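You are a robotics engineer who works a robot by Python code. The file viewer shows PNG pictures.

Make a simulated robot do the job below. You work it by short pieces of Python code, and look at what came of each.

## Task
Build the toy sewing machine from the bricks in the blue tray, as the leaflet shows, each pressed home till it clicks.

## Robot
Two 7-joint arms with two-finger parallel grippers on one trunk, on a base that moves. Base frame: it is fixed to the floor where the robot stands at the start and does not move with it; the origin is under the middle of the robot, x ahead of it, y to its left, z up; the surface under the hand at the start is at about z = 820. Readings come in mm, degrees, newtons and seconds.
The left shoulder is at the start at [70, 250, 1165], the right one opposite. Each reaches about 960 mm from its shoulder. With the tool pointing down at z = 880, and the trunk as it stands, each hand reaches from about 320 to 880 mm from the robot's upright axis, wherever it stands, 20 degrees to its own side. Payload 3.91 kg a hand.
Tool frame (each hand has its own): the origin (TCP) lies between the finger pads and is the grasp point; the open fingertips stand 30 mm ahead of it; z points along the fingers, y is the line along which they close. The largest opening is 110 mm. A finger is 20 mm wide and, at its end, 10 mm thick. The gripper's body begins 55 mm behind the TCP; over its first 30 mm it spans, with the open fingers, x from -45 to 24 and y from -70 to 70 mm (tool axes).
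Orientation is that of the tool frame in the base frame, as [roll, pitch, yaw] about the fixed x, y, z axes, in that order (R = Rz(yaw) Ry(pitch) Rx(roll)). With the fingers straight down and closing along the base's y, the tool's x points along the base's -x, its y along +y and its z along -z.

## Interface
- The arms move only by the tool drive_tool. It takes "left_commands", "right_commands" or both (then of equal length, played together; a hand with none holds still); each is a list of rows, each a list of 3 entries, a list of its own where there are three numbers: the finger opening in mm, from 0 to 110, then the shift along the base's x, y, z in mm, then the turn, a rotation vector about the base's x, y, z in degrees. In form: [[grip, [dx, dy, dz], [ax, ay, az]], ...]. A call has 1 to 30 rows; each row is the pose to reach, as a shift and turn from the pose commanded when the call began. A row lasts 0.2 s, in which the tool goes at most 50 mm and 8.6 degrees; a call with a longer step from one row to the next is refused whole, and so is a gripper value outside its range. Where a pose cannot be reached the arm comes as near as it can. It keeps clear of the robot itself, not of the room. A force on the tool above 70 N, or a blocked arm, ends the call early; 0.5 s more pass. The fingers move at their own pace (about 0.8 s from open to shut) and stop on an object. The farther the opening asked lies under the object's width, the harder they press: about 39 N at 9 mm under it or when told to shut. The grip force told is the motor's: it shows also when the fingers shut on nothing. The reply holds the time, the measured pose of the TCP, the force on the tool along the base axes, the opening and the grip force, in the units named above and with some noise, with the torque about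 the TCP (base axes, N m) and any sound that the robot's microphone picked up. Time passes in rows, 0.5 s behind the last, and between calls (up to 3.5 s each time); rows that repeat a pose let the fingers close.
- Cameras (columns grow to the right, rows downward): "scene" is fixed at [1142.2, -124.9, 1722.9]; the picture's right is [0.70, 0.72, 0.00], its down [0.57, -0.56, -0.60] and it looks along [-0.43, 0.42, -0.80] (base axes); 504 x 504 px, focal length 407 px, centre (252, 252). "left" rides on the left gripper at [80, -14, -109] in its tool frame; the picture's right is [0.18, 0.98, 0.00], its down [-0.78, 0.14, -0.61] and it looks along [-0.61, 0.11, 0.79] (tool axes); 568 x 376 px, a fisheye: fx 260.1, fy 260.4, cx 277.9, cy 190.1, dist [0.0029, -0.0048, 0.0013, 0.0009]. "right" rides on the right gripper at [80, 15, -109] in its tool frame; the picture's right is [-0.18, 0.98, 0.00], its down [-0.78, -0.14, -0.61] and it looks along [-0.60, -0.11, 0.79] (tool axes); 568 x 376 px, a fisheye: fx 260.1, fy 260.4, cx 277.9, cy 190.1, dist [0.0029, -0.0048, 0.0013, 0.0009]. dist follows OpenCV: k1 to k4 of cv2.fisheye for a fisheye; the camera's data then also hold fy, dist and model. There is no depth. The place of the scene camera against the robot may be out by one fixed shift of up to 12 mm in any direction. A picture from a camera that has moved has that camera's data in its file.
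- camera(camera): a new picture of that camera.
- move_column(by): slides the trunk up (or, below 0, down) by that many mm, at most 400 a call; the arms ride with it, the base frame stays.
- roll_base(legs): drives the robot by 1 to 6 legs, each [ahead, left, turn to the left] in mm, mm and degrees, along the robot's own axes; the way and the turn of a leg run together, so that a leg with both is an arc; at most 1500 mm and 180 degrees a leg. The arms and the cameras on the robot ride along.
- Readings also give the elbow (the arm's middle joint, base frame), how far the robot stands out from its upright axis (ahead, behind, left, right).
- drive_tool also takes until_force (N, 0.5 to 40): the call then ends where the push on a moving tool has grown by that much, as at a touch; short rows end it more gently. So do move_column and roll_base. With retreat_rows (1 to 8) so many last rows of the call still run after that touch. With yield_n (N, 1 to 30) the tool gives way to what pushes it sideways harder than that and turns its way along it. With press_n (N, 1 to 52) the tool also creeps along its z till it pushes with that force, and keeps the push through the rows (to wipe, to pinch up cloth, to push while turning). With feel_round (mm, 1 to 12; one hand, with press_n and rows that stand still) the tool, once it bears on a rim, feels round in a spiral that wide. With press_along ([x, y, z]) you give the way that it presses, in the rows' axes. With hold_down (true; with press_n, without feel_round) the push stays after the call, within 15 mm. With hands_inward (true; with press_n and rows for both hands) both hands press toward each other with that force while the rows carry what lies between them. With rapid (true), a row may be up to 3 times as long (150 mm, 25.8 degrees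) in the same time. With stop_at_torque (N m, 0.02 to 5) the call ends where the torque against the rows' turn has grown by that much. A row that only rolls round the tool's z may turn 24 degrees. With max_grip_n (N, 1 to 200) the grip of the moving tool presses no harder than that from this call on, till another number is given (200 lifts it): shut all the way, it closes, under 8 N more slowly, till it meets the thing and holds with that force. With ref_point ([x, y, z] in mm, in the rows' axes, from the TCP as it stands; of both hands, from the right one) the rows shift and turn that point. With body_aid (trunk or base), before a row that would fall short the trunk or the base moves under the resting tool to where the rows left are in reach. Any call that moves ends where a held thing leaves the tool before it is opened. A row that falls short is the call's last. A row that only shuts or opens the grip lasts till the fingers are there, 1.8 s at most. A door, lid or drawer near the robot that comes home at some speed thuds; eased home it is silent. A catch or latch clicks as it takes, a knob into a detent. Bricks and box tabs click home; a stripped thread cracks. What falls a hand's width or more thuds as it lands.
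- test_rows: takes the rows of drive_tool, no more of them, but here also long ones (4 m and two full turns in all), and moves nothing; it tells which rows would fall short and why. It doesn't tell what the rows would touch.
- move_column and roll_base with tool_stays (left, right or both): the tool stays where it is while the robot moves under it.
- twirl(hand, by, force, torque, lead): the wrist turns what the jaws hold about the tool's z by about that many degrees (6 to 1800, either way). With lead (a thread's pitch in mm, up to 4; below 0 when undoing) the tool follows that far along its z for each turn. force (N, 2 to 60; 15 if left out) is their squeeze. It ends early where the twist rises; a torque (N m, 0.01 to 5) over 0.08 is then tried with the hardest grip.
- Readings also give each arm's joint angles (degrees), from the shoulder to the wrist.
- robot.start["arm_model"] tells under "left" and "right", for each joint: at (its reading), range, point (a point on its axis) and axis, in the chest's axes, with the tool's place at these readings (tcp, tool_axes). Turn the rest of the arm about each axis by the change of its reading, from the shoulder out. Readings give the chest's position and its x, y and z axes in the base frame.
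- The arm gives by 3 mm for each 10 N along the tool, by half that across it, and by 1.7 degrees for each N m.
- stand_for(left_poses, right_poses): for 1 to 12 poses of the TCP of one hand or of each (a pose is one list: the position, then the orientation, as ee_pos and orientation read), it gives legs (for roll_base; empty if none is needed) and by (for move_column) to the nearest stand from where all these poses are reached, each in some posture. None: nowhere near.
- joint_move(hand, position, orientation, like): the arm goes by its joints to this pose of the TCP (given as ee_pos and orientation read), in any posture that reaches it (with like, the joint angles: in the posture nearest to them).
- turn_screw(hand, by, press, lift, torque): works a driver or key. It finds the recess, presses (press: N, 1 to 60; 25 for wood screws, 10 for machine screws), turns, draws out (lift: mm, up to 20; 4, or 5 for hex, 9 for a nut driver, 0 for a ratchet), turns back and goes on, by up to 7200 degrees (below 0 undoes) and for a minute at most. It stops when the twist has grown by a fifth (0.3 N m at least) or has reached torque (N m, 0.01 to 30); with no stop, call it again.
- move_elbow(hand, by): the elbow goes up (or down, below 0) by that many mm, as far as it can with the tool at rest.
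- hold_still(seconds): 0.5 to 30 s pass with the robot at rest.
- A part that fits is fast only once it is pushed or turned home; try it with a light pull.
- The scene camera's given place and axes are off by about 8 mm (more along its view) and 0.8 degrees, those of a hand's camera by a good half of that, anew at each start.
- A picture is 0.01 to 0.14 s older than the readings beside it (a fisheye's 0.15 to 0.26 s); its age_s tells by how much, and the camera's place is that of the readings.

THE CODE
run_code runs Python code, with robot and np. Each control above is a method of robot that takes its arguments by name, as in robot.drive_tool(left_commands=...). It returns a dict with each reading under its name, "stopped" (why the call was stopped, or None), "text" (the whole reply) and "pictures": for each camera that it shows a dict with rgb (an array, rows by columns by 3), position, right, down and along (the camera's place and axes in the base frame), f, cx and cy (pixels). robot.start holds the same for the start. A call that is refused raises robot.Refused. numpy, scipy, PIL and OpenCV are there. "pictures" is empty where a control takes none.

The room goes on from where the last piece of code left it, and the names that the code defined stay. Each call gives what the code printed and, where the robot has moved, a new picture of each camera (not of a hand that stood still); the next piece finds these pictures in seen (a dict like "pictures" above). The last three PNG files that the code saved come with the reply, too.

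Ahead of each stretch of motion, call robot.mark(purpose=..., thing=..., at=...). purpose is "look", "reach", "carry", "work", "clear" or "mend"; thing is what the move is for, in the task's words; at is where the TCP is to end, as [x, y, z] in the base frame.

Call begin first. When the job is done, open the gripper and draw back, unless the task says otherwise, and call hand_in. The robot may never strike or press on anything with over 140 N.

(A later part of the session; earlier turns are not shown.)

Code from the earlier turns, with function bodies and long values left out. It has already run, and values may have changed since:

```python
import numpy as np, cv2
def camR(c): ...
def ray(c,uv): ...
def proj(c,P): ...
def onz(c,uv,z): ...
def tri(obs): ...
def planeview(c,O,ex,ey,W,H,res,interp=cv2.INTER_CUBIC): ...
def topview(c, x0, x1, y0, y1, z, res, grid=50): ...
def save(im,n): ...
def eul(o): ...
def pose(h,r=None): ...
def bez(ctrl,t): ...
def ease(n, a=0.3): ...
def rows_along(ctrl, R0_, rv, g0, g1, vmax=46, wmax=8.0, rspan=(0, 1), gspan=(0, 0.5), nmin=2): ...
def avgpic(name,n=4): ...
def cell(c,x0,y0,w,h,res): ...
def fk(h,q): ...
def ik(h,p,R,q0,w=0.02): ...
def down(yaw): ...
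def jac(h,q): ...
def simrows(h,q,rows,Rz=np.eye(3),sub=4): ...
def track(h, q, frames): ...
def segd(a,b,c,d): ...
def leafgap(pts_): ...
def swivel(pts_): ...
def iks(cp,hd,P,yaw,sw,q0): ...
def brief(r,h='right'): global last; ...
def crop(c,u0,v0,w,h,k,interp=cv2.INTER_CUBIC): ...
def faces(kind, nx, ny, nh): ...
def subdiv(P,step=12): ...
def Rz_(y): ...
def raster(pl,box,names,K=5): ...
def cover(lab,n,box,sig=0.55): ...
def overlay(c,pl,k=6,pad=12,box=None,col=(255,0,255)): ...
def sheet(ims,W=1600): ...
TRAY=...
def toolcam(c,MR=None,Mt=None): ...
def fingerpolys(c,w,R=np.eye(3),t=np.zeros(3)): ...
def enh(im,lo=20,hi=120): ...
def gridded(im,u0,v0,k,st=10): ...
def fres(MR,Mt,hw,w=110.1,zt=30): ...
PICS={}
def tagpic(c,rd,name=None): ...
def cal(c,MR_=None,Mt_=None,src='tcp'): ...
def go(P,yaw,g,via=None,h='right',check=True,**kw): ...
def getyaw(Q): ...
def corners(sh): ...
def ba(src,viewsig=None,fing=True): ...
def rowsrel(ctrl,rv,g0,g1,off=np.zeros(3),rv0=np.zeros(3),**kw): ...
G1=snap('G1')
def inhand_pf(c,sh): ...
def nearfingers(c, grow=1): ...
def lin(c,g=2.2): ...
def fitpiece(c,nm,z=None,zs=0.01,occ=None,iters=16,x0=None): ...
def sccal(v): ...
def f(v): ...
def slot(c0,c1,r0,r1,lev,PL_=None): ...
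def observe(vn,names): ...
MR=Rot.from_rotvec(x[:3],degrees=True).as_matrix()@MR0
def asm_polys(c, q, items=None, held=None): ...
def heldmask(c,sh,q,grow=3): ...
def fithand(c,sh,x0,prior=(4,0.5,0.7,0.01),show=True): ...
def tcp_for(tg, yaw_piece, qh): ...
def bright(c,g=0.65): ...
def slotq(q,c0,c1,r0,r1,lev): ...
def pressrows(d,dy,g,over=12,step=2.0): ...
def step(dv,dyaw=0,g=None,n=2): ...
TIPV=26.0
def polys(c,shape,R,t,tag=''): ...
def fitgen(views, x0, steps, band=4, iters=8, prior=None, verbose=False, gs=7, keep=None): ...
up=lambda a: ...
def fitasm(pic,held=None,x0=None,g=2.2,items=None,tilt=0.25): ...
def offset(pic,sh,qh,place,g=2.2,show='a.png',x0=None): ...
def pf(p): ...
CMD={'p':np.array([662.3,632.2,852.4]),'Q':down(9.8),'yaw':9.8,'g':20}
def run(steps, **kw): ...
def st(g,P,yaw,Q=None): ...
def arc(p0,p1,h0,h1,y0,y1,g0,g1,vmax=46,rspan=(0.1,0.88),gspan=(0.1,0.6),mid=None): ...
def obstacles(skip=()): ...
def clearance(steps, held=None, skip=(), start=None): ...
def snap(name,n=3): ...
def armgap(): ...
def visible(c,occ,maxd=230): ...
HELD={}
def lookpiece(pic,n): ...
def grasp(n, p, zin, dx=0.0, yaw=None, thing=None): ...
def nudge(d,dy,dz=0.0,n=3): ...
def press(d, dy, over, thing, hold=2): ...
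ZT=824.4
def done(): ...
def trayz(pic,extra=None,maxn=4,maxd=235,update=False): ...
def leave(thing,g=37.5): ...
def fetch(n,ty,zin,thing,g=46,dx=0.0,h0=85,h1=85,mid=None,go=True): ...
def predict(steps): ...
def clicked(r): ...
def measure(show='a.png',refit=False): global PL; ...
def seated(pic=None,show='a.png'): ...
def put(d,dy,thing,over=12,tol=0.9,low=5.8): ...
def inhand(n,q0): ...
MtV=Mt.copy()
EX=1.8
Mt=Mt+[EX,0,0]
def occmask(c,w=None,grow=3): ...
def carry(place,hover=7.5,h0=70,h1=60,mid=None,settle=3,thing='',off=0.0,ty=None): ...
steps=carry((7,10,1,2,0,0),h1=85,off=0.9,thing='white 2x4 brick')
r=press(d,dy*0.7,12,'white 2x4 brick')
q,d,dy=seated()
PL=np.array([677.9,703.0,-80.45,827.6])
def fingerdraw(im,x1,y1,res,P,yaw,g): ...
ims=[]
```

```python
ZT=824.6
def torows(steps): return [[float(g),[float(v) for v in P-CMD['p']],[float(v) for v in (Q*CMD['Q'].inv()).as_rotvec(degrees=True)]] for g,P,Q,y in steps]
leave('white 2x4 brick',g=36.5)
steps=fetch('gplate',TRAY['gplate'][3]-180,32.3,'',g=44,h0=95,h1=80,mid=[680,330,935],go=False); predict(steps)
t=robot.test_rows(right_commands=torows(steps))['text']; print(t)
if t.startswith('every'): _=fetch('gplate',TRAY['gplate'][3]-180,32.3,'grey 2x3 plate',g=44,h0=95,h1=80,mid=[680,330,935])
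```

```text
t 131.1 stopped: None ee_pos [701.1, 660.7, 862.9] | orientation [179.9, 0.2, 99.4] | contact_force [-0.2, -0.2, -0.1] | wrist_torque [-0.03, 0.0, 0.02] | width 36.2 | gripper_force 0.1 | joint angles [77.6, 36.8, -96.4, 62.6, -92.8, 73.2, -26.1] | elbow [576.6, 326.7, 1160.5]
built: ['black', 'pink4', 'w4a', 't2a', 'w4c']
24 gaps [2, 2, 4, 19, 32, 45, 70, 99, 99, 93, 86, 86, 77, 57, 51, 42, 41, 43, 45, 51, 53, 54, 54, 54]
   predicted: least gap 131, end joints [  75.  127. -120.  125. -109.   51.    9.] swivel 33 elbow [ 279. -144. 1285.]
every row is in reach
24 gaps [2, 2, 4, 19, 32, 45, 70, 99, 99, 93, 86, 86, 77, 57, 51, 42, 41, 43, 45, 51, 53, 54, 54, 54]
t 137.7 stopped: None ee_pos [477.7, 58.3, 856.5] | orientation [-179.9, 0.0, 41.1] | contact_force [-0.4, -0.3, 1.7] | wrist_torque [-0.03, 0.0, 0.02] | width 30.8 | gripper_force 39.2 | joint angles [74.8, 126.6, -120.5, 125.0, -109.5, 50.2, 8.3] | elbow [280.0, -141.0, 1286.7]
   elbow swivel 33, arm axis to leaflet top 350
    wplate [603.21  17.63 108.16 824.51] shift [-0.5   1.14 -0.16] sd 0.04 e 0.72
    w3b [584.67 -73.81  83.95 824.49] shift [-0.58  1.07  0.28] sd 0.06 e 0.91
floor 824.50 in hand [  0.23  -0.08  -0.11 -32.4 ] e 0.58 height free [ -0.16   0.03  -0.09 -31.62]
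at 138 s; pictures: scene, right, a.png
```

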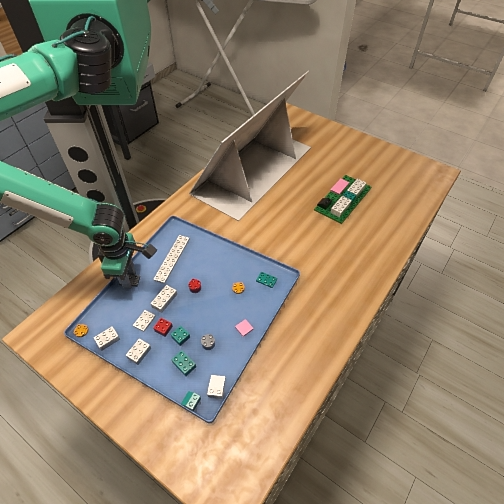

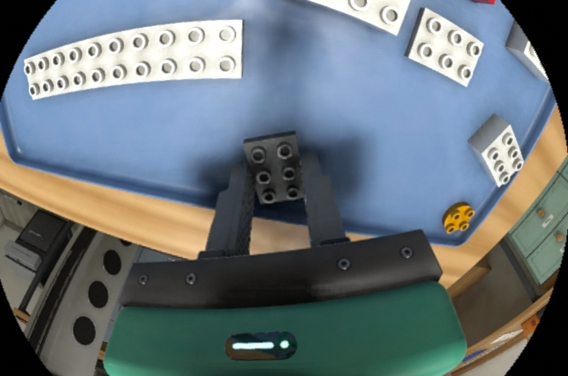

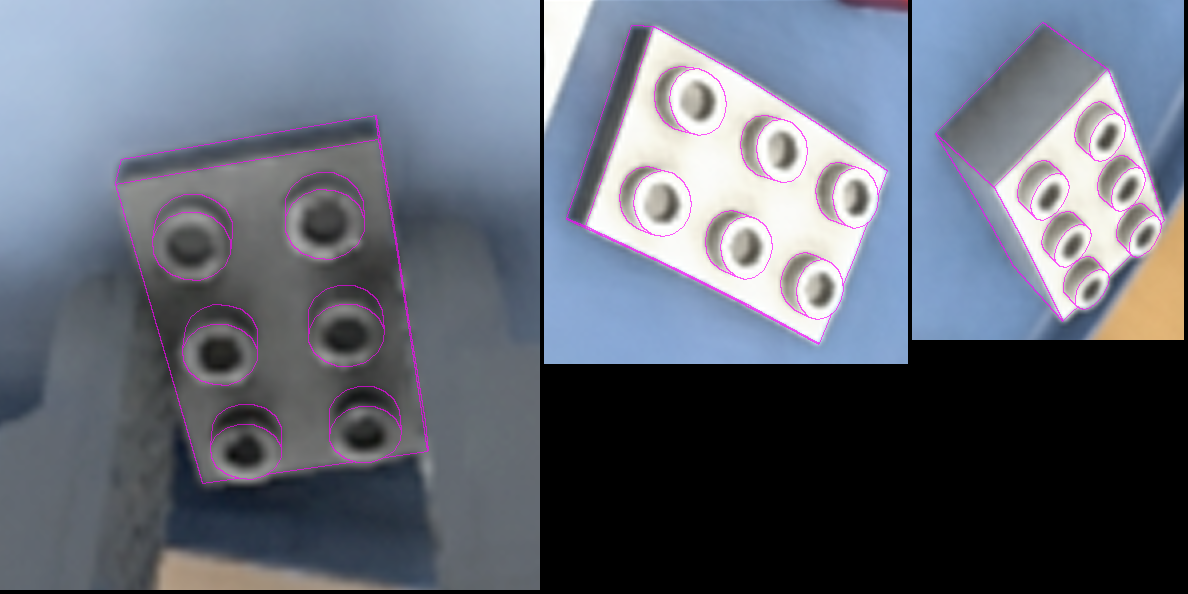

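```python
def runlong(steps,tail=9):
    if len(steps)<=30: return run(steps)
    r=run(steps[:-tail])
    return r if r['stopped'] else run(steps[-tail:])
def bring(place,thing,**kw):
    steps=carry(place,thing=thing,**kw)
    if predict(steps)<72: print('elbow too low'); return None,None
    r=runlong(steps); armgap()
    if r['stopped'] or r['right_width']<28: return None,None
    return measure(refit=True)
d,dy=bring((1,3,1,2,3,0),'grey 2x3 plate',h0=85,h1=75,mid=[700,330,945])
```

```text
34 gaps [38, 37, 35, 33, 34, 42, 45, 56, 61, 76, 99, 99, 99, 99, 99, 77, 60, 58, 56, 52, 48, 42, 33, 25, 20, 14, 10, 7, 5, 4, 3, 3, 3, 3]
   predicted: least gap 87, end joints [ 78.  19. -94.  41. -91.  77. -32.] swivel 4 elbow [ 531.  434. 1161.]
t 143.7 stopped: None ee_pos [683.8, 762.5, 901.8] | orientation [179.8, 0.1, 99.9] | contact_force [-1.3, 1.2, 0.0] | wrist_torque [0.0, 0.0, -0.04] | width 30.8 | gripper_force 39.6 | joint angles [80.6, 22.3, -94.8, 46.5, -90.8, 77.7, -28.8] | elbow [545.1, 424.2, 1173.5]
t 145.6 stopped: None ee_pos [684.0, 761.3, 887.1] | orientation [179.9, 0.1, 99.9] | contact_force [0.0, 0.0, -0.3] | wrist_torque [0.0, -0.03, -0.01] | width 30.8 | gripper_force 39.5 | joint angles [79.4, 21.7, -95.0, 45.3, -91.0, 76.6, -29.4] | elbow [545.7, 426.7, 1162.3]
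   elbow swivel 5, arm axis to leaflet top 92
in hand [  0.05  -0.03  -0.1  -32.05] refit [  0.04  -0.04  -0.3  -32.05]
plate [676.9  704.07 -81.19 827.14   0.05   0.21] e 0.62 | to go [-0.32  0.95 -7.74] (fwd -0.99 left -0.15) turn -0.99
at 146 s; pictures: scene, right, a.png
```

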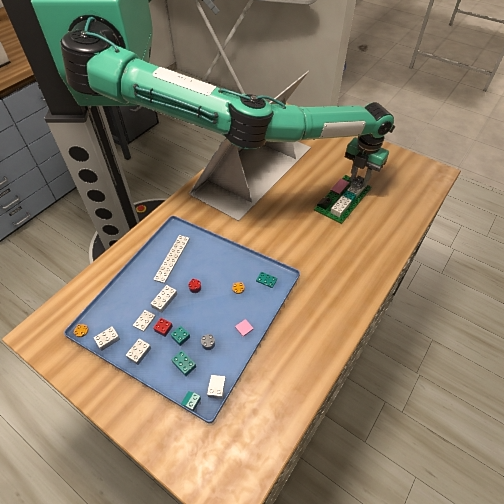

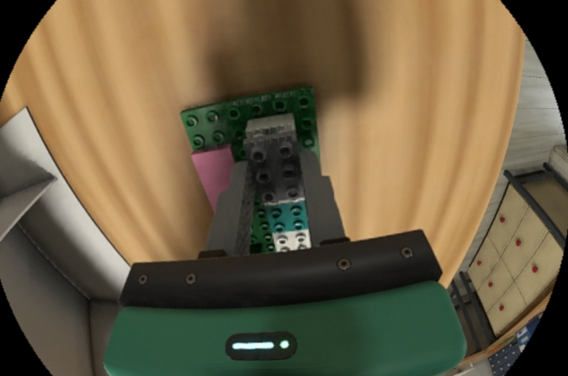

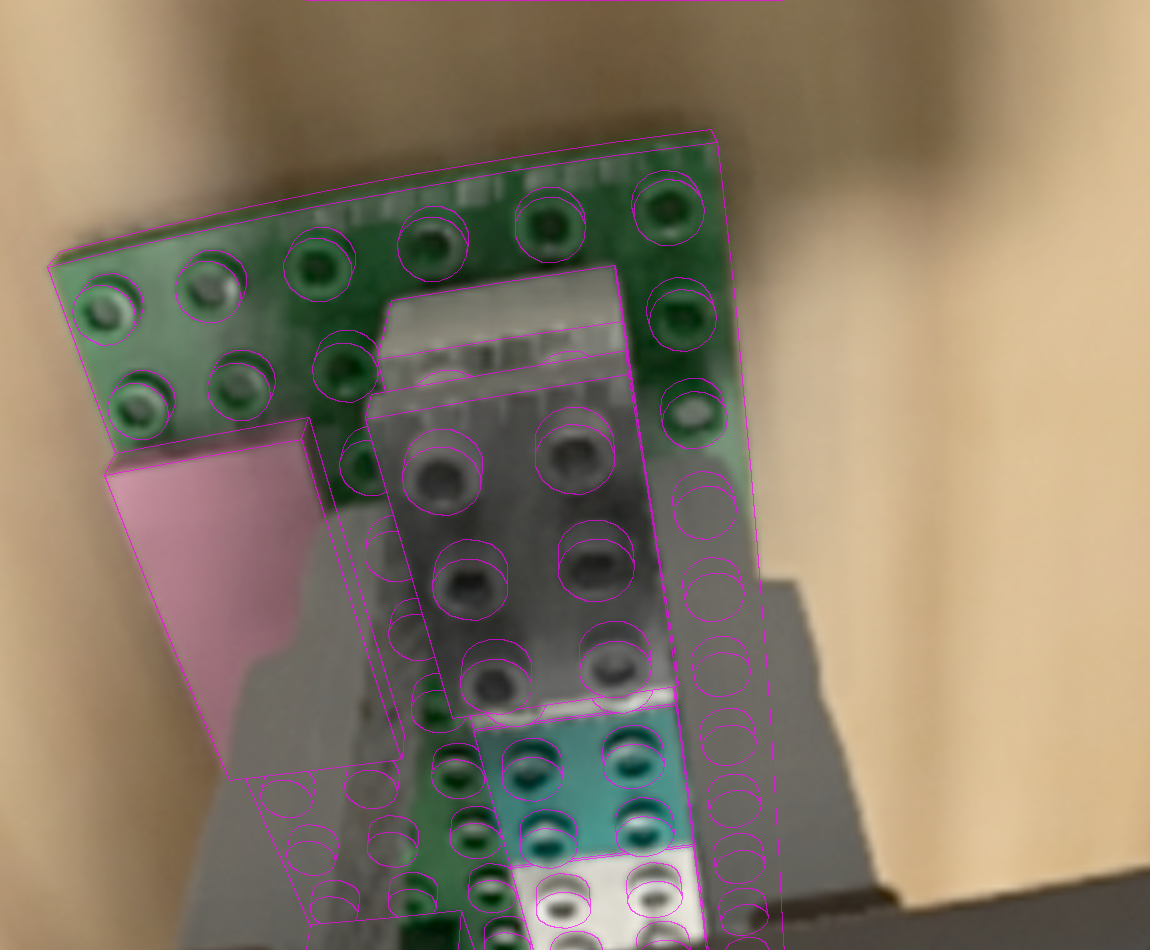

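```python
def seat(d,dy,thing,over=12):
    global PL
    r=press(d,dy*0.85,over,thing); ok=clicked(r); q,d2,dy2=seated(); print('CLICK' if ok else 'NO CLICK')
    if ok: PL=np.r_[q[:3],PL[3]]
    return ok
ok=seat(d,dy,'grey 2x3 plate')
```

```text
t 148.5 stopped: None ee_pos [683.6, 763.3, 880.9] | orientation [179.9, 0.0, 98.9] | contact_force [-2.6, -3.2, 26.3] | wrist_torque [-0.12, 0.09, -0.01] | width 30.8 | gripper_force 39.1 | joint angles [78.6, 20.3, -94.7, 42.3, -90.8, 76.2, -30.1] | elbow [535.1, 433.4, 1159.8]
plate [676.02 703.41 -81.26 824.2    0.01   0.06] e 0.56 | to go [-0.86 -0.32 -3.1 ] (fwd 0.19 left -0.90) turn -0.06
NO CLICK
at 149 s; pictures: scene, right, a.png
```

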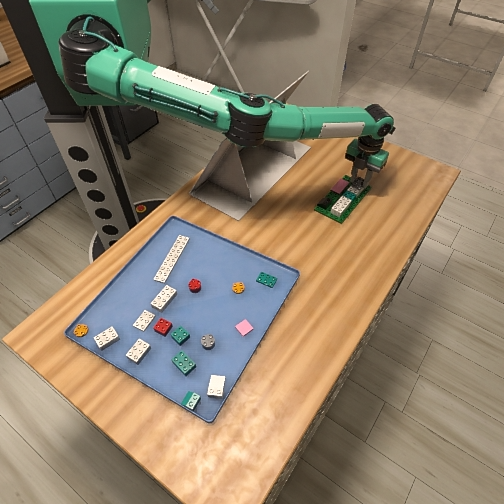

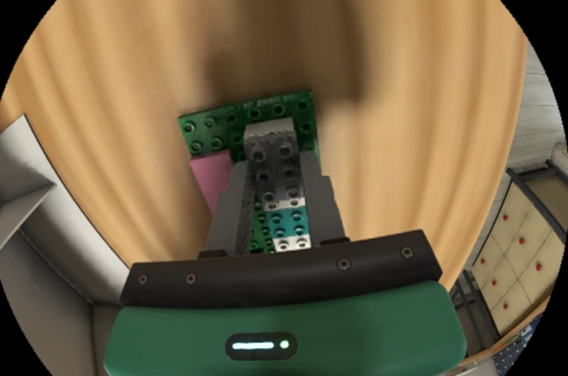

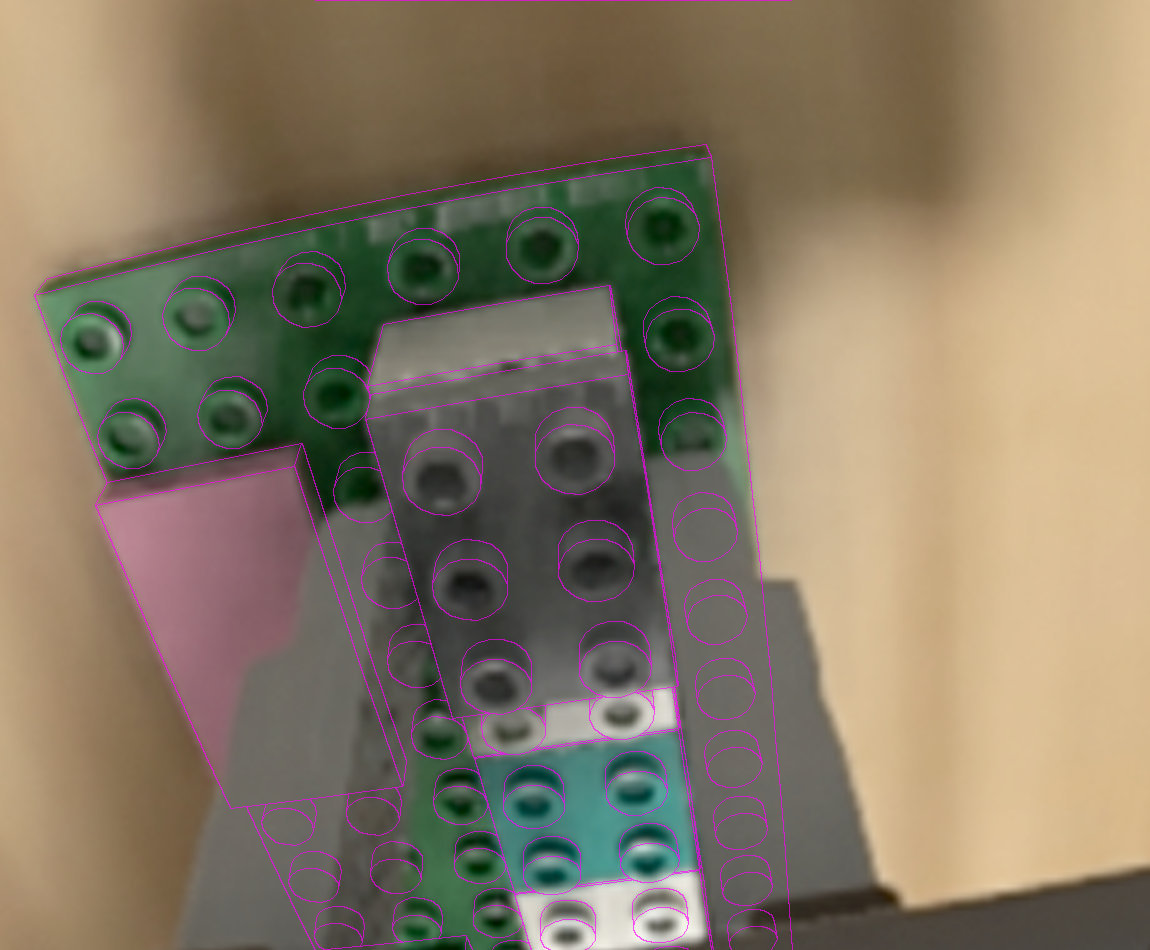

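```python
def unload(dv=(0,0),gap=5.6,thing=''):
    p0=CMD['p']; home=HELD['home']; y=CMD['yaw']; top=home+[0,0,gap]; e=top+[dv[0],dv[1],0]
    robot.mark(purpose='mend',thing=thing,at=[float(v) for v in home])
    steps=[st(20,p0+(top-p0)*k,y) for k in(0.35,0.7,0.9)]+[st(20,(top+e)/2,y)]+[st(20,e,y)]*4
    run(steps); return measure(show=None)
d,dy=unload((-0.7,-0.5),thing='grey 2x3 plate')
```

```text
t 150.2 stopped: None ee_pos [683.2, 761.2, 883.9] | orientation [180.0, 0.2, 99.2] | contact_force [0.1, 0.1, -0.4] | wrist_torque [0.02, 0.02, -0.02] | width 30.8 | gripper_force 39.0 | joint angles [79.2, 21.5, -94.9, 44.8, -91.1, 76.6, -28.7] | elbow [543.7, 426.4, 1164.6]
plate [675.68 704.   -81.13 827.45  -0.07   0.15] e 0.59 | to go [-0.56  0.87 -5.39] (fwd -0.95 left -0.41) turn -0.22
at 150 s; pictures: scene
```

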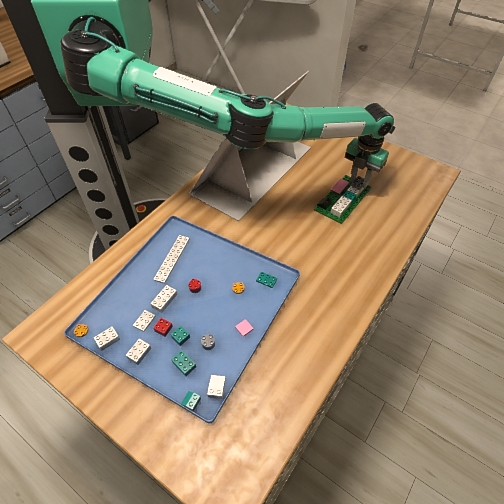

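```python
def place(d,dy,thing,over=12,tol=0.55,low=4.7,tries=4):
    for i in range(tries+1):
        if np.hypot(*d[:2])<tol+0.05*i and abs(dy)<0.8 and -d[2]<6.3: break
        if i==tries: print('not in line yet'); return False
        dz=d[2]+low; dz=dz if dz<0 or -d[2]<3.9 else 0
        nudge(d*0.9,dy*0.85 if abs(dy)>0.3 else 0,dz,n=4); d,dy=measure(show=None)
    return seat(d*[0.6,0.6,1],dy if abs(dy)>0.4 else 0,thing,over)
ok=place(d,dy,'grey 2x3 plate')
```

```text
t 151.3 stopped: None ee_pos [683.0, 763.6, 882.7] | orientation [180.0, 0.2, 99.2] | contact_force [0.7, 0.6, -0.2] | wrist_torque [-0.01, 0.01, 0.01] | width 30.8 | gripper_force 38.8 | joint angles [79.1, 21.2, -94.9, 44.6, -91.1, 76.5, -28.8] | elbow [541.2, 428.8, 1160.0]
plate [676.31 703.43 -81.06 828.26  -0.02   0.14] e 0.58 | to go [ 0.44 -0.16 -3.89] (fwd 0.22 left 0.41) turn -0.15
t 152.4 stopped: None ee_pos [683.0, 762.2, 883.8] | orientation [180.0, 0.2, 99.2] | contact_force [0.6, 0.0, -0.1] | wrist_torque [0.02, 0.01, -0.01] | width 30.8 | gripper_force 39.4 | joint angles [79.2, 21.4, -94.9, 44.9, -91.1, 76.6, -28.6] | elbow [539.3, 426.8, 1162.2]
plate [676.61 703.43 -81.09 827.35  -0.03   0.22] e 0.60 | to go [ 0.33  0.27 -5.54] (fwd -0.21 left 0.37) turn -0.19
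t 154.9 stopped: None ee_pos [682.0, 761.8, 876.7] | orientation [179.9, 0.2, 99.2] | contact_force [-1.8, -4.2, 23.4] | wrist_torque [-0.16, 0.07, -0.02] | width 30.8 | gripper_force 39.3 | joint angles [78.4, 20.5, -94.8, 42.7, -91.1, 76.0, -29.8] | elbow [538.9, 430.9, 1159.0]
   >> heard: click
plate [676.67 703.46 -80.96 828.68  -0.09   0.08] e 0.56 | to go [-0.02  0.4   1.18] (fwd -0.40 left 0.05) turn -0.05
CLICK
at 155 s; pictures: scene, right, a.png
```

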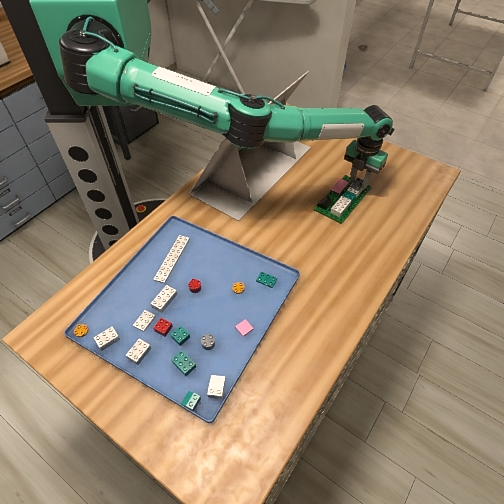

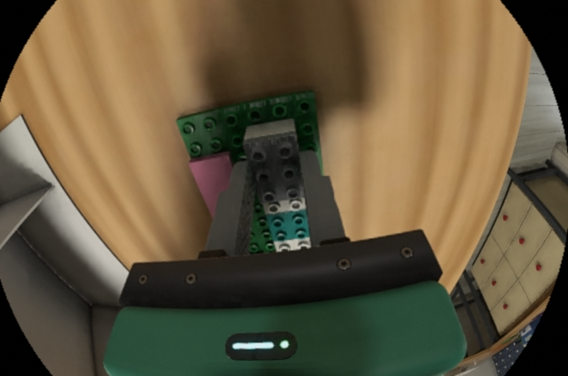

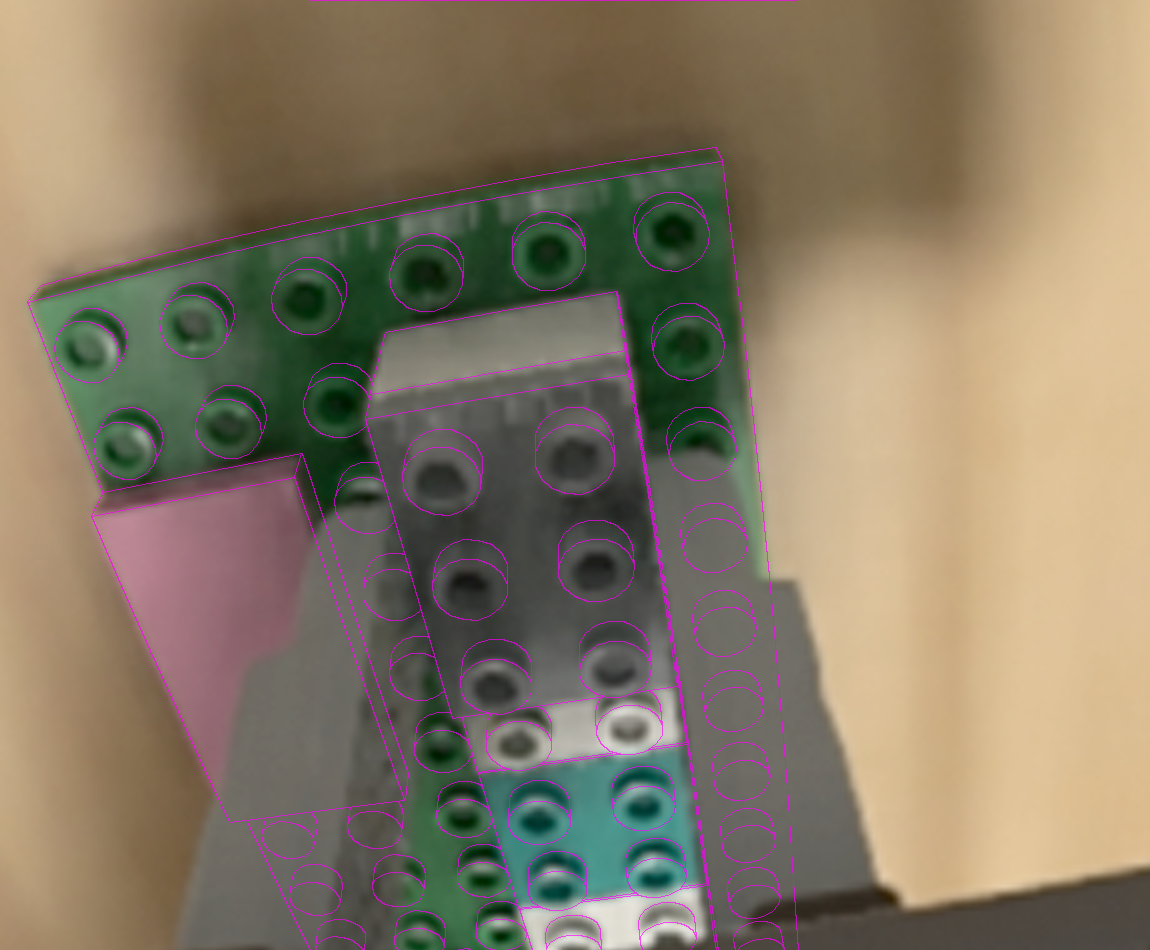

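```python
PL[3]=827.7
leave('grey 2x3 plate')
_=fetch('pink2',TRAY['pink2'][3]-90,32.3,'square pink tile',g=44,h0=70,h1=90)
```

```text
t 156.1 stopped: None ee_pos [682.5, 761.9, 877.0] | orientation [179.9, 0.2, 99.2] | contact_force [-1.2, -0.5, 0.4] | wrist_torque [0.01, 0.03, 0.02] | width 37.7 | gripper_force 0.0 | joint angles [78.7, 21.2, -94.9, 44.3, -91.3, 76.1, -28.9] | elbow [537.9, 429.5, 1160.9]
built: ['black', 'pink4', 'w4a', 't2a', 'w4c', 'gplate']
22 gaps [2, 2, 10, 20, 34, 41, 46, 56, 89, 99, 97, 69, 60, 55, 55, 57, 58, 63, 65, 63, 63, 63]
t 162.0 stopped: None ee_pos [785.8, 179.1, 855.3] | orientation [-180.0, -0.1, 84.8] | contact_force [0.0, -0.4, 0.4] | wrist_torque [0.01, -0.04, -0.01] | width 30.7 | gripper_force 38.7 | joint angles [67.9, 86.2, -96.4, 77.3, -84.8, 61.9, -48.6] | elbow [507.9, 2.5, 1219.7]
   elbow swivel 22, arm axis to leaflet top 340
    gold1 [693.54 246.95  56.2  825.82] shift [-1.07  0.48  0.06] sd 0.06 e 0.75
floor 825.82 in hand [ -1.85   0.07  -0.62 -31.08] e 0.42 height free [ -2.55   0.31  -0.55 -30.13]
at 162 s; pictures: scene, right, a.png
```

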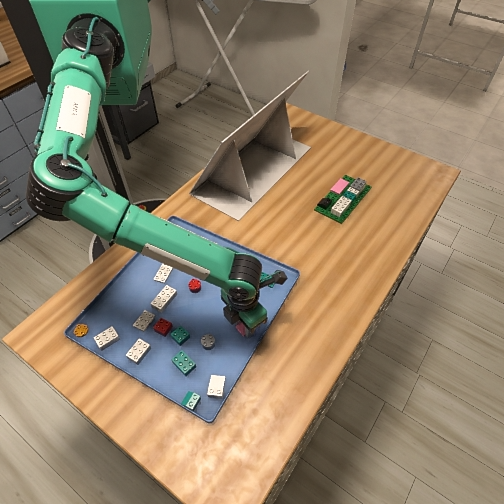

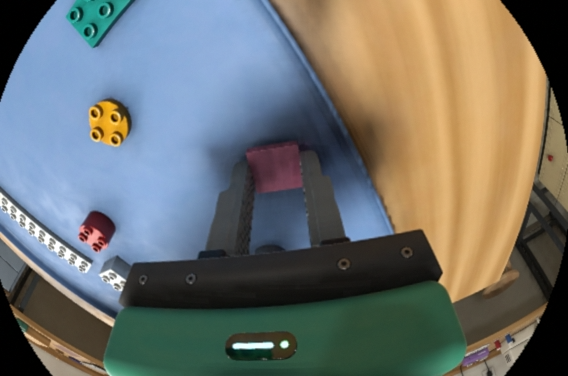

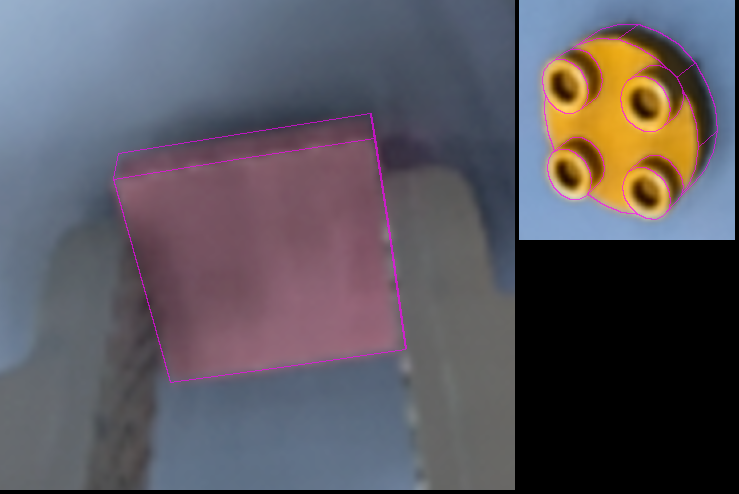

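```python
HELD['q']=np.array([-1.85,0.05,-0.4,-31.1])
d,dy=bring((4,5,1,2,3,0),'square pink tile',h0=80,h1=70,hover=5.5,off=1.0)
```

```text
28 gaps [61, 62, 65, 59, 58, 49, 51, 57, 69, 99, 99, 79, 53, 49, 45, 40, 28, 17, 12, 6, 2, 1, 1, 0, 0, 0, 0, 0]
   predicted: least gap 94, end joints [ 77.  27. -91.  52. -95.  78. -28.] swivel 1 elbow [ 557.  383. 1155.]
t 168.3 stopped: None ee_pos [690.2, 718.6, 882.6] | orientation [-179.9, 0.2, 99.5] | contact_force [-0.7, -0.6, 0.5] | wrist_torque [0.01, 0.03, -0.01] | width 30.7 | gripper_force 39.2 | joint angles [78.1, 28.7, -93.7, 54.0, -93.0, 76.3, -27.1] | elbow [562.2, 378.6, 1166.4]
   elbow swivel 4, arm axis to leaflet top 104
in hand [ -1.85   0.05  -0.4  -31.1 ] refit [ -1.67   0.14  -0.17 -31.1 ]
plate [676.99 703.25 -80.94 826.93   0.11   0.03] e 0.53 | to go [ 0.17  0.88 -6.23] (fwd -0.84 left 0.31) turn -0.04
at 168 s; pictures: scene, right, a.png
```

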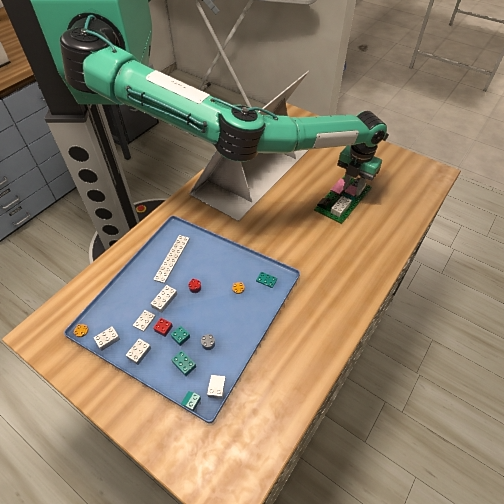

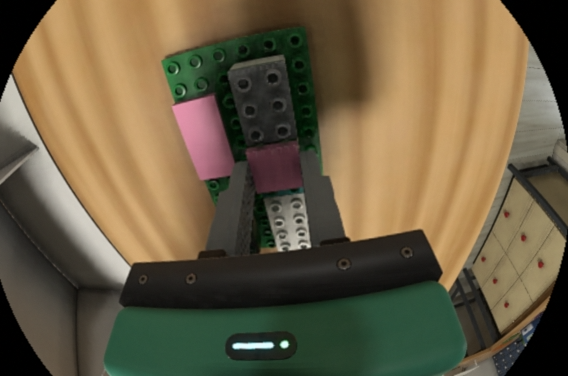

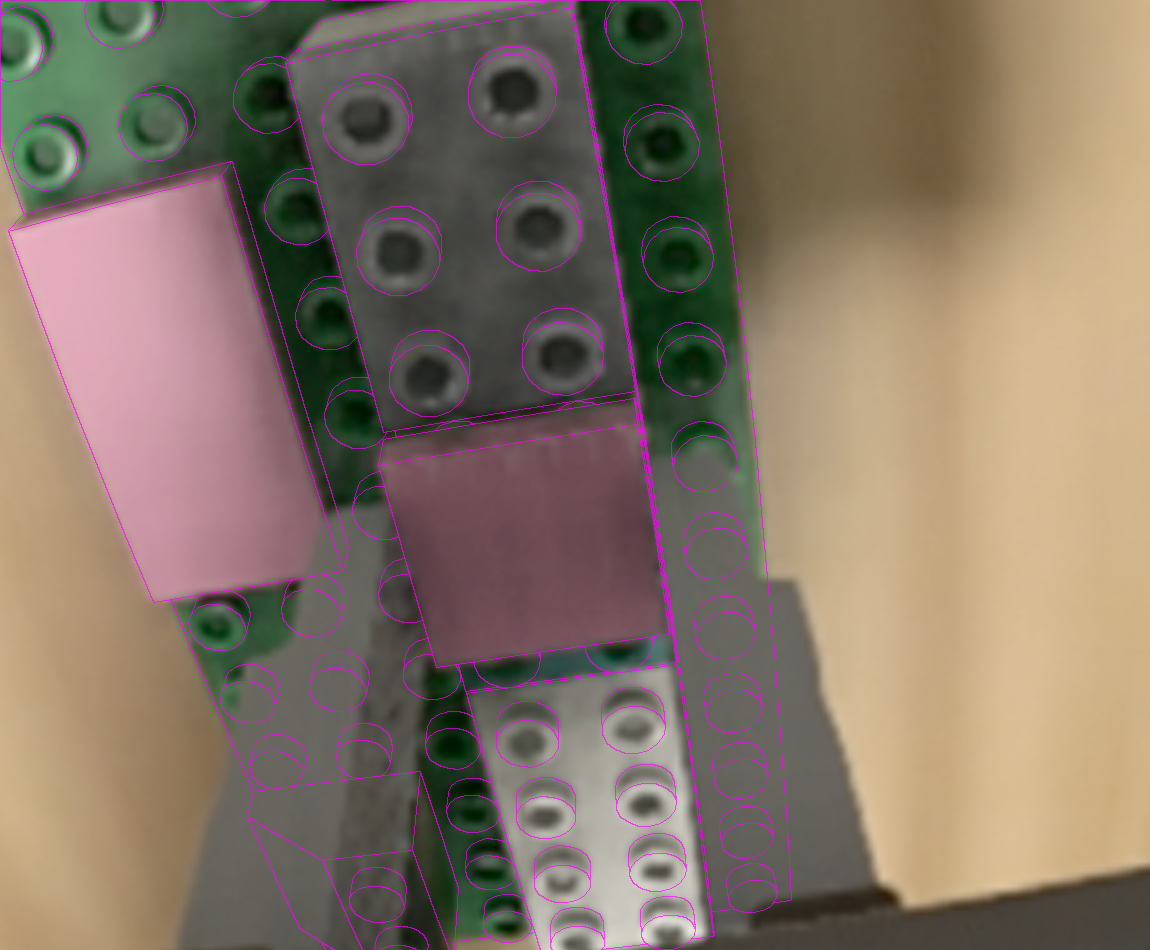

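```python
ok=seat(d*[0.4,0.4,1],0,'square pink tile',over=11)
```

```text
t 170.8 stopped: None ee_pos [689.6, 720.5, 881.1] | orientation [179.9, 0.0, 99.4] | contact_force [-2.8, -5.6, 29.4] | wrist_torque [-0.14, 0.09, -0.01] | width 30.7 | gripper_force 39.1 | joint angles [77.6, 27.8, -93.6, 52.1, -93.0, 75.9, -27.9] | elbow [557.4, 387.6, 1158.4]
plate [676.65 703.59 -80.94 823.24   0.06   0.03] e 0.55 | to go [-0.35  0.88 -3.71] (fwd -0.93 left -0.20) turn 0.06
NO CLICK
at 171 s; pictures: scene, a.png
```

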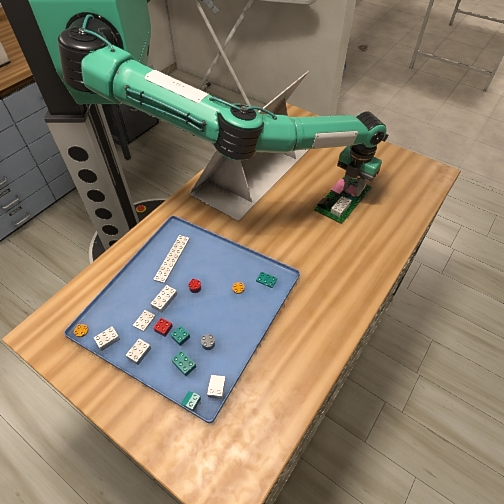

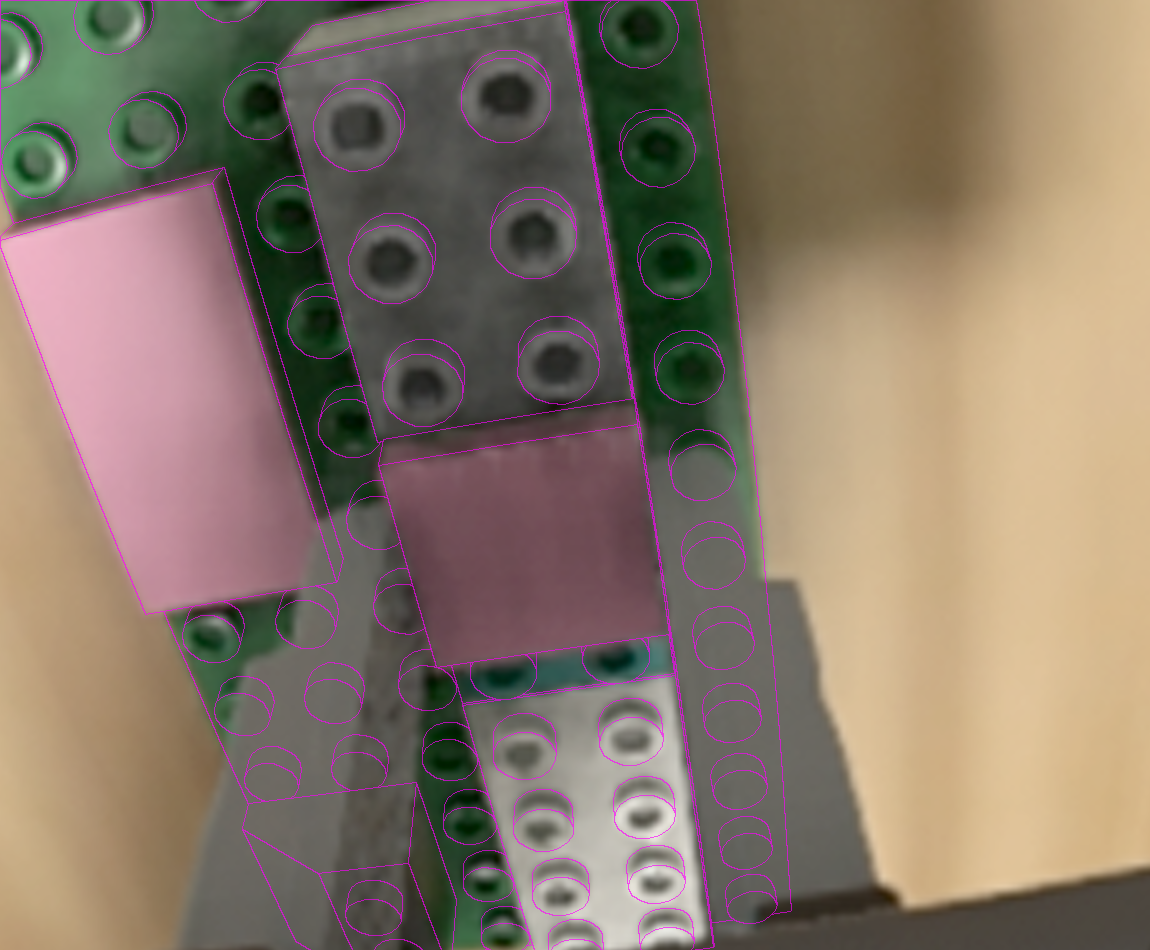

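```python
d,dy=unload((-0.25,0.6),gap=4.6,thing='square pink tile')
FB=0.25; d-=Rz_(CMD['yaw'])[:,0]*0.1
ok=place(d,dy,'square pink tile',over=11,tol=0.45)
```

```text
t 172.5 stopped: None ee_pos [689.9, 721.0, 881.5] | orientation [-179.9, 0.1, 99.5] | contact_force [-0.1, 0.1, -0.5] | wrist_torque [-0.01, -0.03, -0.04] | width 30.7 | gripper_force 39.3 | joint angles [77.9, 28.3, -93.6, 53.5, -93.1, 76.2, -27.3] | elbow [562.6, 380.1, 1164.3]
plate [676.34 703.88 -80.93 827.55   0.11   0.1 ] e 0.57 | to go [-0.32  0.62 -3.96] (fwd -0.67 left -0.21) turn -0.03
t 173.6 stopped: None ee_pos [690.0, 720.9, 881.4] | orientation [-179.9, 0.1, 99.5] | contact_force [-0.7, 0.1, -0.1] | wrist_torque [0.03, -0.01, 0.03] | width 30.7 | gripper_force 39.1 | joint angles [77.9, 28.3, -93.6, 53.5, -93.1, 76.2, -27.3] | elbow [562.6, 380.1, 1164.3]
plate [675.94 704.26 -80.93 827.5    0.03   0.01] e 0.58 | to go [-0.45  0.69 -4.05] (fwd -0.76 left -0.33) turn -0.03
t 174.7 stopped: None ee_pos [689.4, 720.5, 880.8] | orientation [-179.9, 0.1, 99.5] | contact_force [-0.9, -0.1, 0.9] | wrist_torque [0.02, -0.01, -0.01] | width 30.7 | gripper_force 38.6 | joint angles [77.9, 28.2, -93.6, 53.4, -93.1, 76.2, -27.2] | elbow [560.4, 382.1, 1164.5]
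plate [675.95 703.61 -80.9  827.76  -0.01   0.05] e 0.56 | to go [-0.07 -0.36 -3.8 ] (fwd 0.34 left -0.12) turn 0.00
t 175.8 stopped: None ee_pos [689.8, 720.4, 880.9] | orientation [-179.9, 0.1, 99.5] | contact_force [-0.3, 0.1, 0.4] | wrist_torque [-0.01, -0.02, -0.04] | width 30.7 | gripper_force 38.8 | joint angles [77.9, 28.4, -93.6, 53.8, -93.1, 76.2, -27.1] | elbow [561.4, 383.7, 1163.0]
plate [675.77 704.59 -80.83 828.33  -0.02   0.07] e 0.57 | to go [-0.24  1.18 -4.12] (fwd -1.20 left -0.04) turn 0.07
t 176.9 stopped: None ee_pos [689.7, 721.6, 881.6] | orientation [-179.9, 0.1, 99.5] | contact_force [-0.7, 0.3, -0.3] | wrist_torque [0.03, -0.01, 0.02] | width 30.7 | gripper_force 39.1 | joint angles [77.9, 28.2, -93.6, 53.4, -93.1, 76.2, -27.2] | elbow [558.9, 382.1, 1162.8]
plate [675.67 703.68 -80.9  828.3   -0.01   0.07] e 0.57 | to go [-0.14 -0.59 -4.15] (fwd 0.56 left -0.23) turn -0.00
not in line yet
at 177 s; pictures: scene
```

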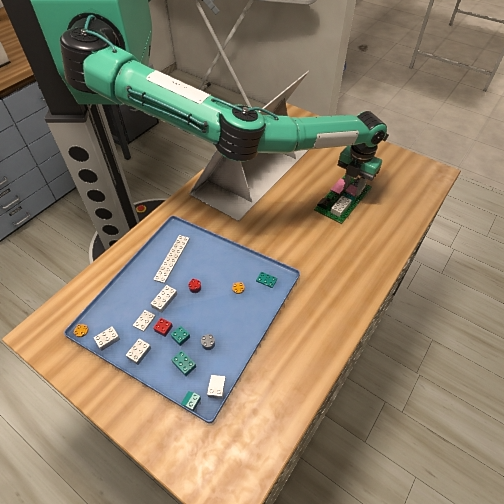

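```python
def feel(d,thing,F=22,rad=2):
    global PL
    home=CMD['p']+d; HELD['home']=home; robot.mark(purpose='work',thing=thing,at=[float(v) for v in home])
    r=robot.drive_tool(right_commands=[[20,[0,0,0],[0,0,0]]]*3,press_n=F,feel_round=rad); brief(r)
    return r
d=np.array([-0.1,-0.8,-4.15])
r=feel(d,'square pink tile'); q,d2,dy2=seated(); print(CMD['p'],HELD['home'])
```

```text
t 187.6 stopped: stopped in row 3 (right hand): it sank and bears again, or is held from two sides; the commanded pose is now the measured one ee_pos [692.1, 724.7, 877.1] | orientation [-179.9, 0.5, 99.4] | contact_force [-0.4, 1.2, 3.4] | wrist_torque [0.0, 0.03, 0.01] | width 30.7 | gripper_force 39.1 | joint angles [77.5, 27.2, -93.4, 51.6, -93.5, 76.2, -27.9] | elbow [556.7, 391.4, 1159.3]
   >> the right tool went since the first touch: [2.1, 3.1, -3.0]
   >> heard: click
   >> stopped in row 3 (right hand): it sank and bears again, or is held from two sides; the commanded pose is now the measured one
plate [675.91 702.67 -80.28 828.63  -0.1    0.06] e 0.57 | to go [-0.01 -0.44  0.32] (fwd 0.43 left -0.08) turn 0.72
[689.39 720.81 882.77] [689.29 720.01 878.62]
at 188 s; pictures: scene, right, a.png
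```

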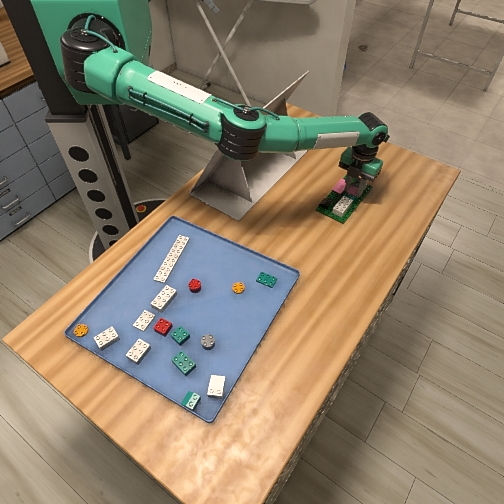

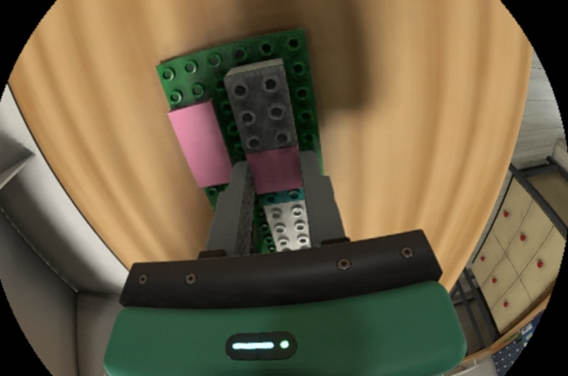

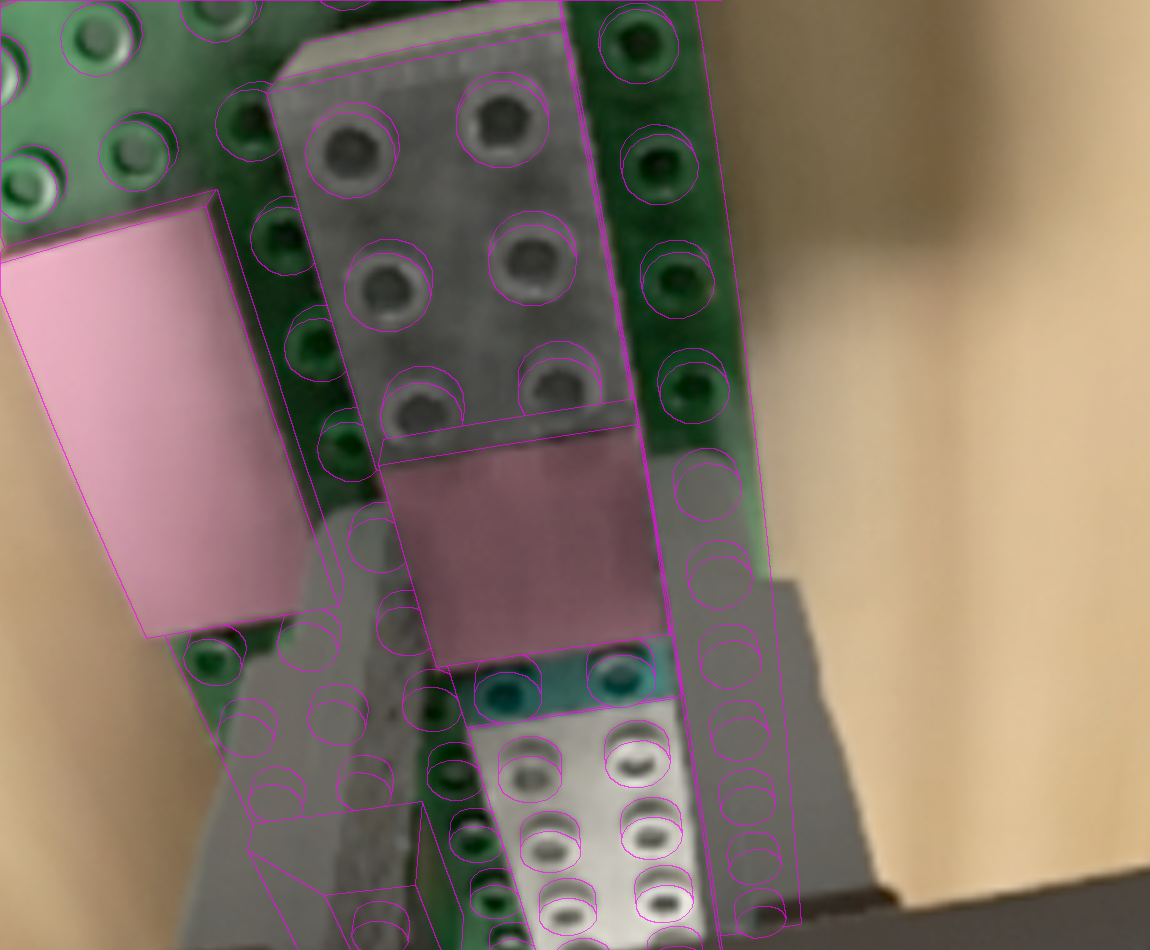

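```python
p_,Q_=pose('right'); CMD.update(p=np.array([691.8,724.3,877.1]),Q=Q_,yaw=getyaw(Q_)); HELD['home']=np.array([691.8,724.3,878.8])
PL=np.array([678.4,706.9,-80.3,827.6]); FB=0.3
leave('square pink tile')
_=fetch('w3a',TRAY['w3a'][3]-180,37,'white 2x3 brick',g=46,h0=75,h1=95)
```

```text
t 188.6 stopped: None ee_pos [691.8, 724.5, 877.3] | orientation [179.9, 0.2, 99.5] | contact_force [0.2, -0.3, -1.1] | wrist_torque [0.01, -0.02, -0.03] | width 37.8 | gripper_force 0.0 | joint angles [77.5, 27.4, -93.3, 51.9, -93.5, 76.0, -27.8] | elbow [557.8, 389.3, 1158.8]
built: ['black', 'pink4', 'w4a', 't2a', 'w4c', 'gplate', 'pink2']
28 gaps [2, 3, 11, 21, 31, 37, 43, 54, 84, 99, 99, 86, 73, 73, 71, 60, 55, 55, 45, 39, 33, 33, 33, 29, 26, 23, 23, 23]
Traceback (most recent call last):
  File "code77", line 5, in <module>
    _=fetch('w3a',TRAY['w3a'][3]-180,37,'white 2x3 brick',g=46,h0=75,h1=95)
  File "code56", line 38, in fetch
    run(steps); armgap()
    ~~~^^^^^^^
  File "code48", line 10, in run
    r=robot.drive_tool(right_commands=rows,**kw); brief(r)
Refused: the rows must be a list of 1 to 30 entries
at 189 s; pictures: scene, right
```

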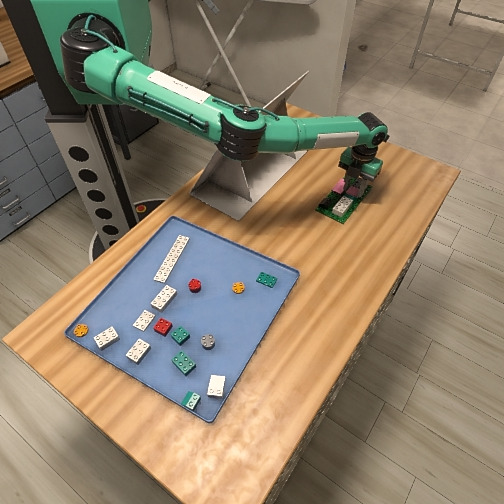

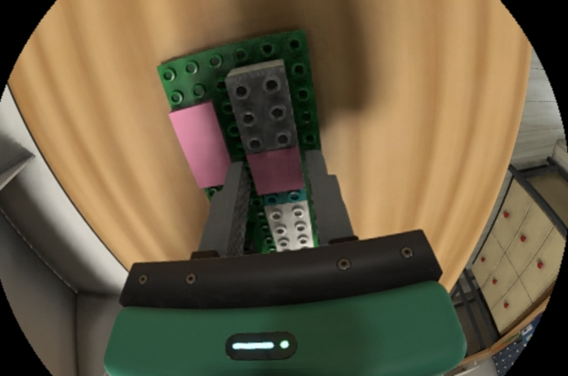

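```python
def fetch(n,ty,zin,thing,g=46,dx=0.0,h0=85,h1=85,mid=None,go=True):
    sh,x,y,ya=TRAY[n]; G=np.array([x,y,ZT+zin])+Rz_(ty)[:,0]*dx
    steps=arc(CMD['p'],G+[0,0,2.5],h0,h1,CMD['yaw'],ty,CMD['g'],g,mid=mid,rspan=(0.12,0.8),gspan=(0.2,0.6),vmax=48)+[st(g,G+[0,0,0.7],ty),st(g,G,ty)]
    print(len(steps),'gaps',clearance(steps,skip=(n,)))
    steps+=[st(20,G,ty)]*3
    if not go: return steps
    robot.mark(purpose='reach',thing=thing,at=[float(v) for v in G])
    runlong(steps,tail=5); armgap()
    per=90 if sh[0]=='round' else 180; y0=(ya-ty+per/2)%per-per/2 if sh[0]=='round' else (round((ya-ty)/180)*180 if sh[0]=='slope' else 0)
    return inhand(n,[-dx,0,y0,-zin])
_=fetch('w3a',TRAY['w3a'][3]-180,37,'white 2x3 brick',g=46,h0=75,h1=95)
```

```text
27 gaps [2, 3, 12, 22, 32, 38, 44, 61, 97, 99, 99, 77, 73, 72, 66, 56, 55, 48, 41, 34, 32, 34, 29, 26, 23, 23, 23]
t 195.6 stopped: None ee_pos [666.0, -40.8, 860.0] | orientation [-179.9, -0.3, 105.6] | contact_force [0.0, 0.2, -0.9] | wrist_torque [0.01, 0.02, -0.02] | width 30.3 | gripper_force 39.6 | joint angles [76.7, 112.7, -113.6, 87.4, -81.6, 54.6, -88.4] | elbow [368.5, -111.5, 1264.2]
   elbow swivel 31, arm axis to leaflet top 369
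    red [648.8   37.33  18.02 810.87] shift [-4.21 -0.34  0.12] sd 0.28 e 2.09
    wplate [601.01  19.44 107.96 825.54] shift [-2.37  2.19 -0.2 ] sd 0.03 e 0.61
    t3 [756.65  20.45   2.15 825.43] shift [-2.6   2.63  0.61] sd 0.03 e 0.45
    w3b [582.25 -71.59  83.71 825.82] shift [-2.62  2.57 -0.24] sd 0.08 e 0.80
floor 824.45 in hand [ -3.01  -0.19   0.13 -37.15] e 1.10 height free [ -4.51   0.24   0.1  -34.48]
at 196 s; pictures: scene, right, a.png
```

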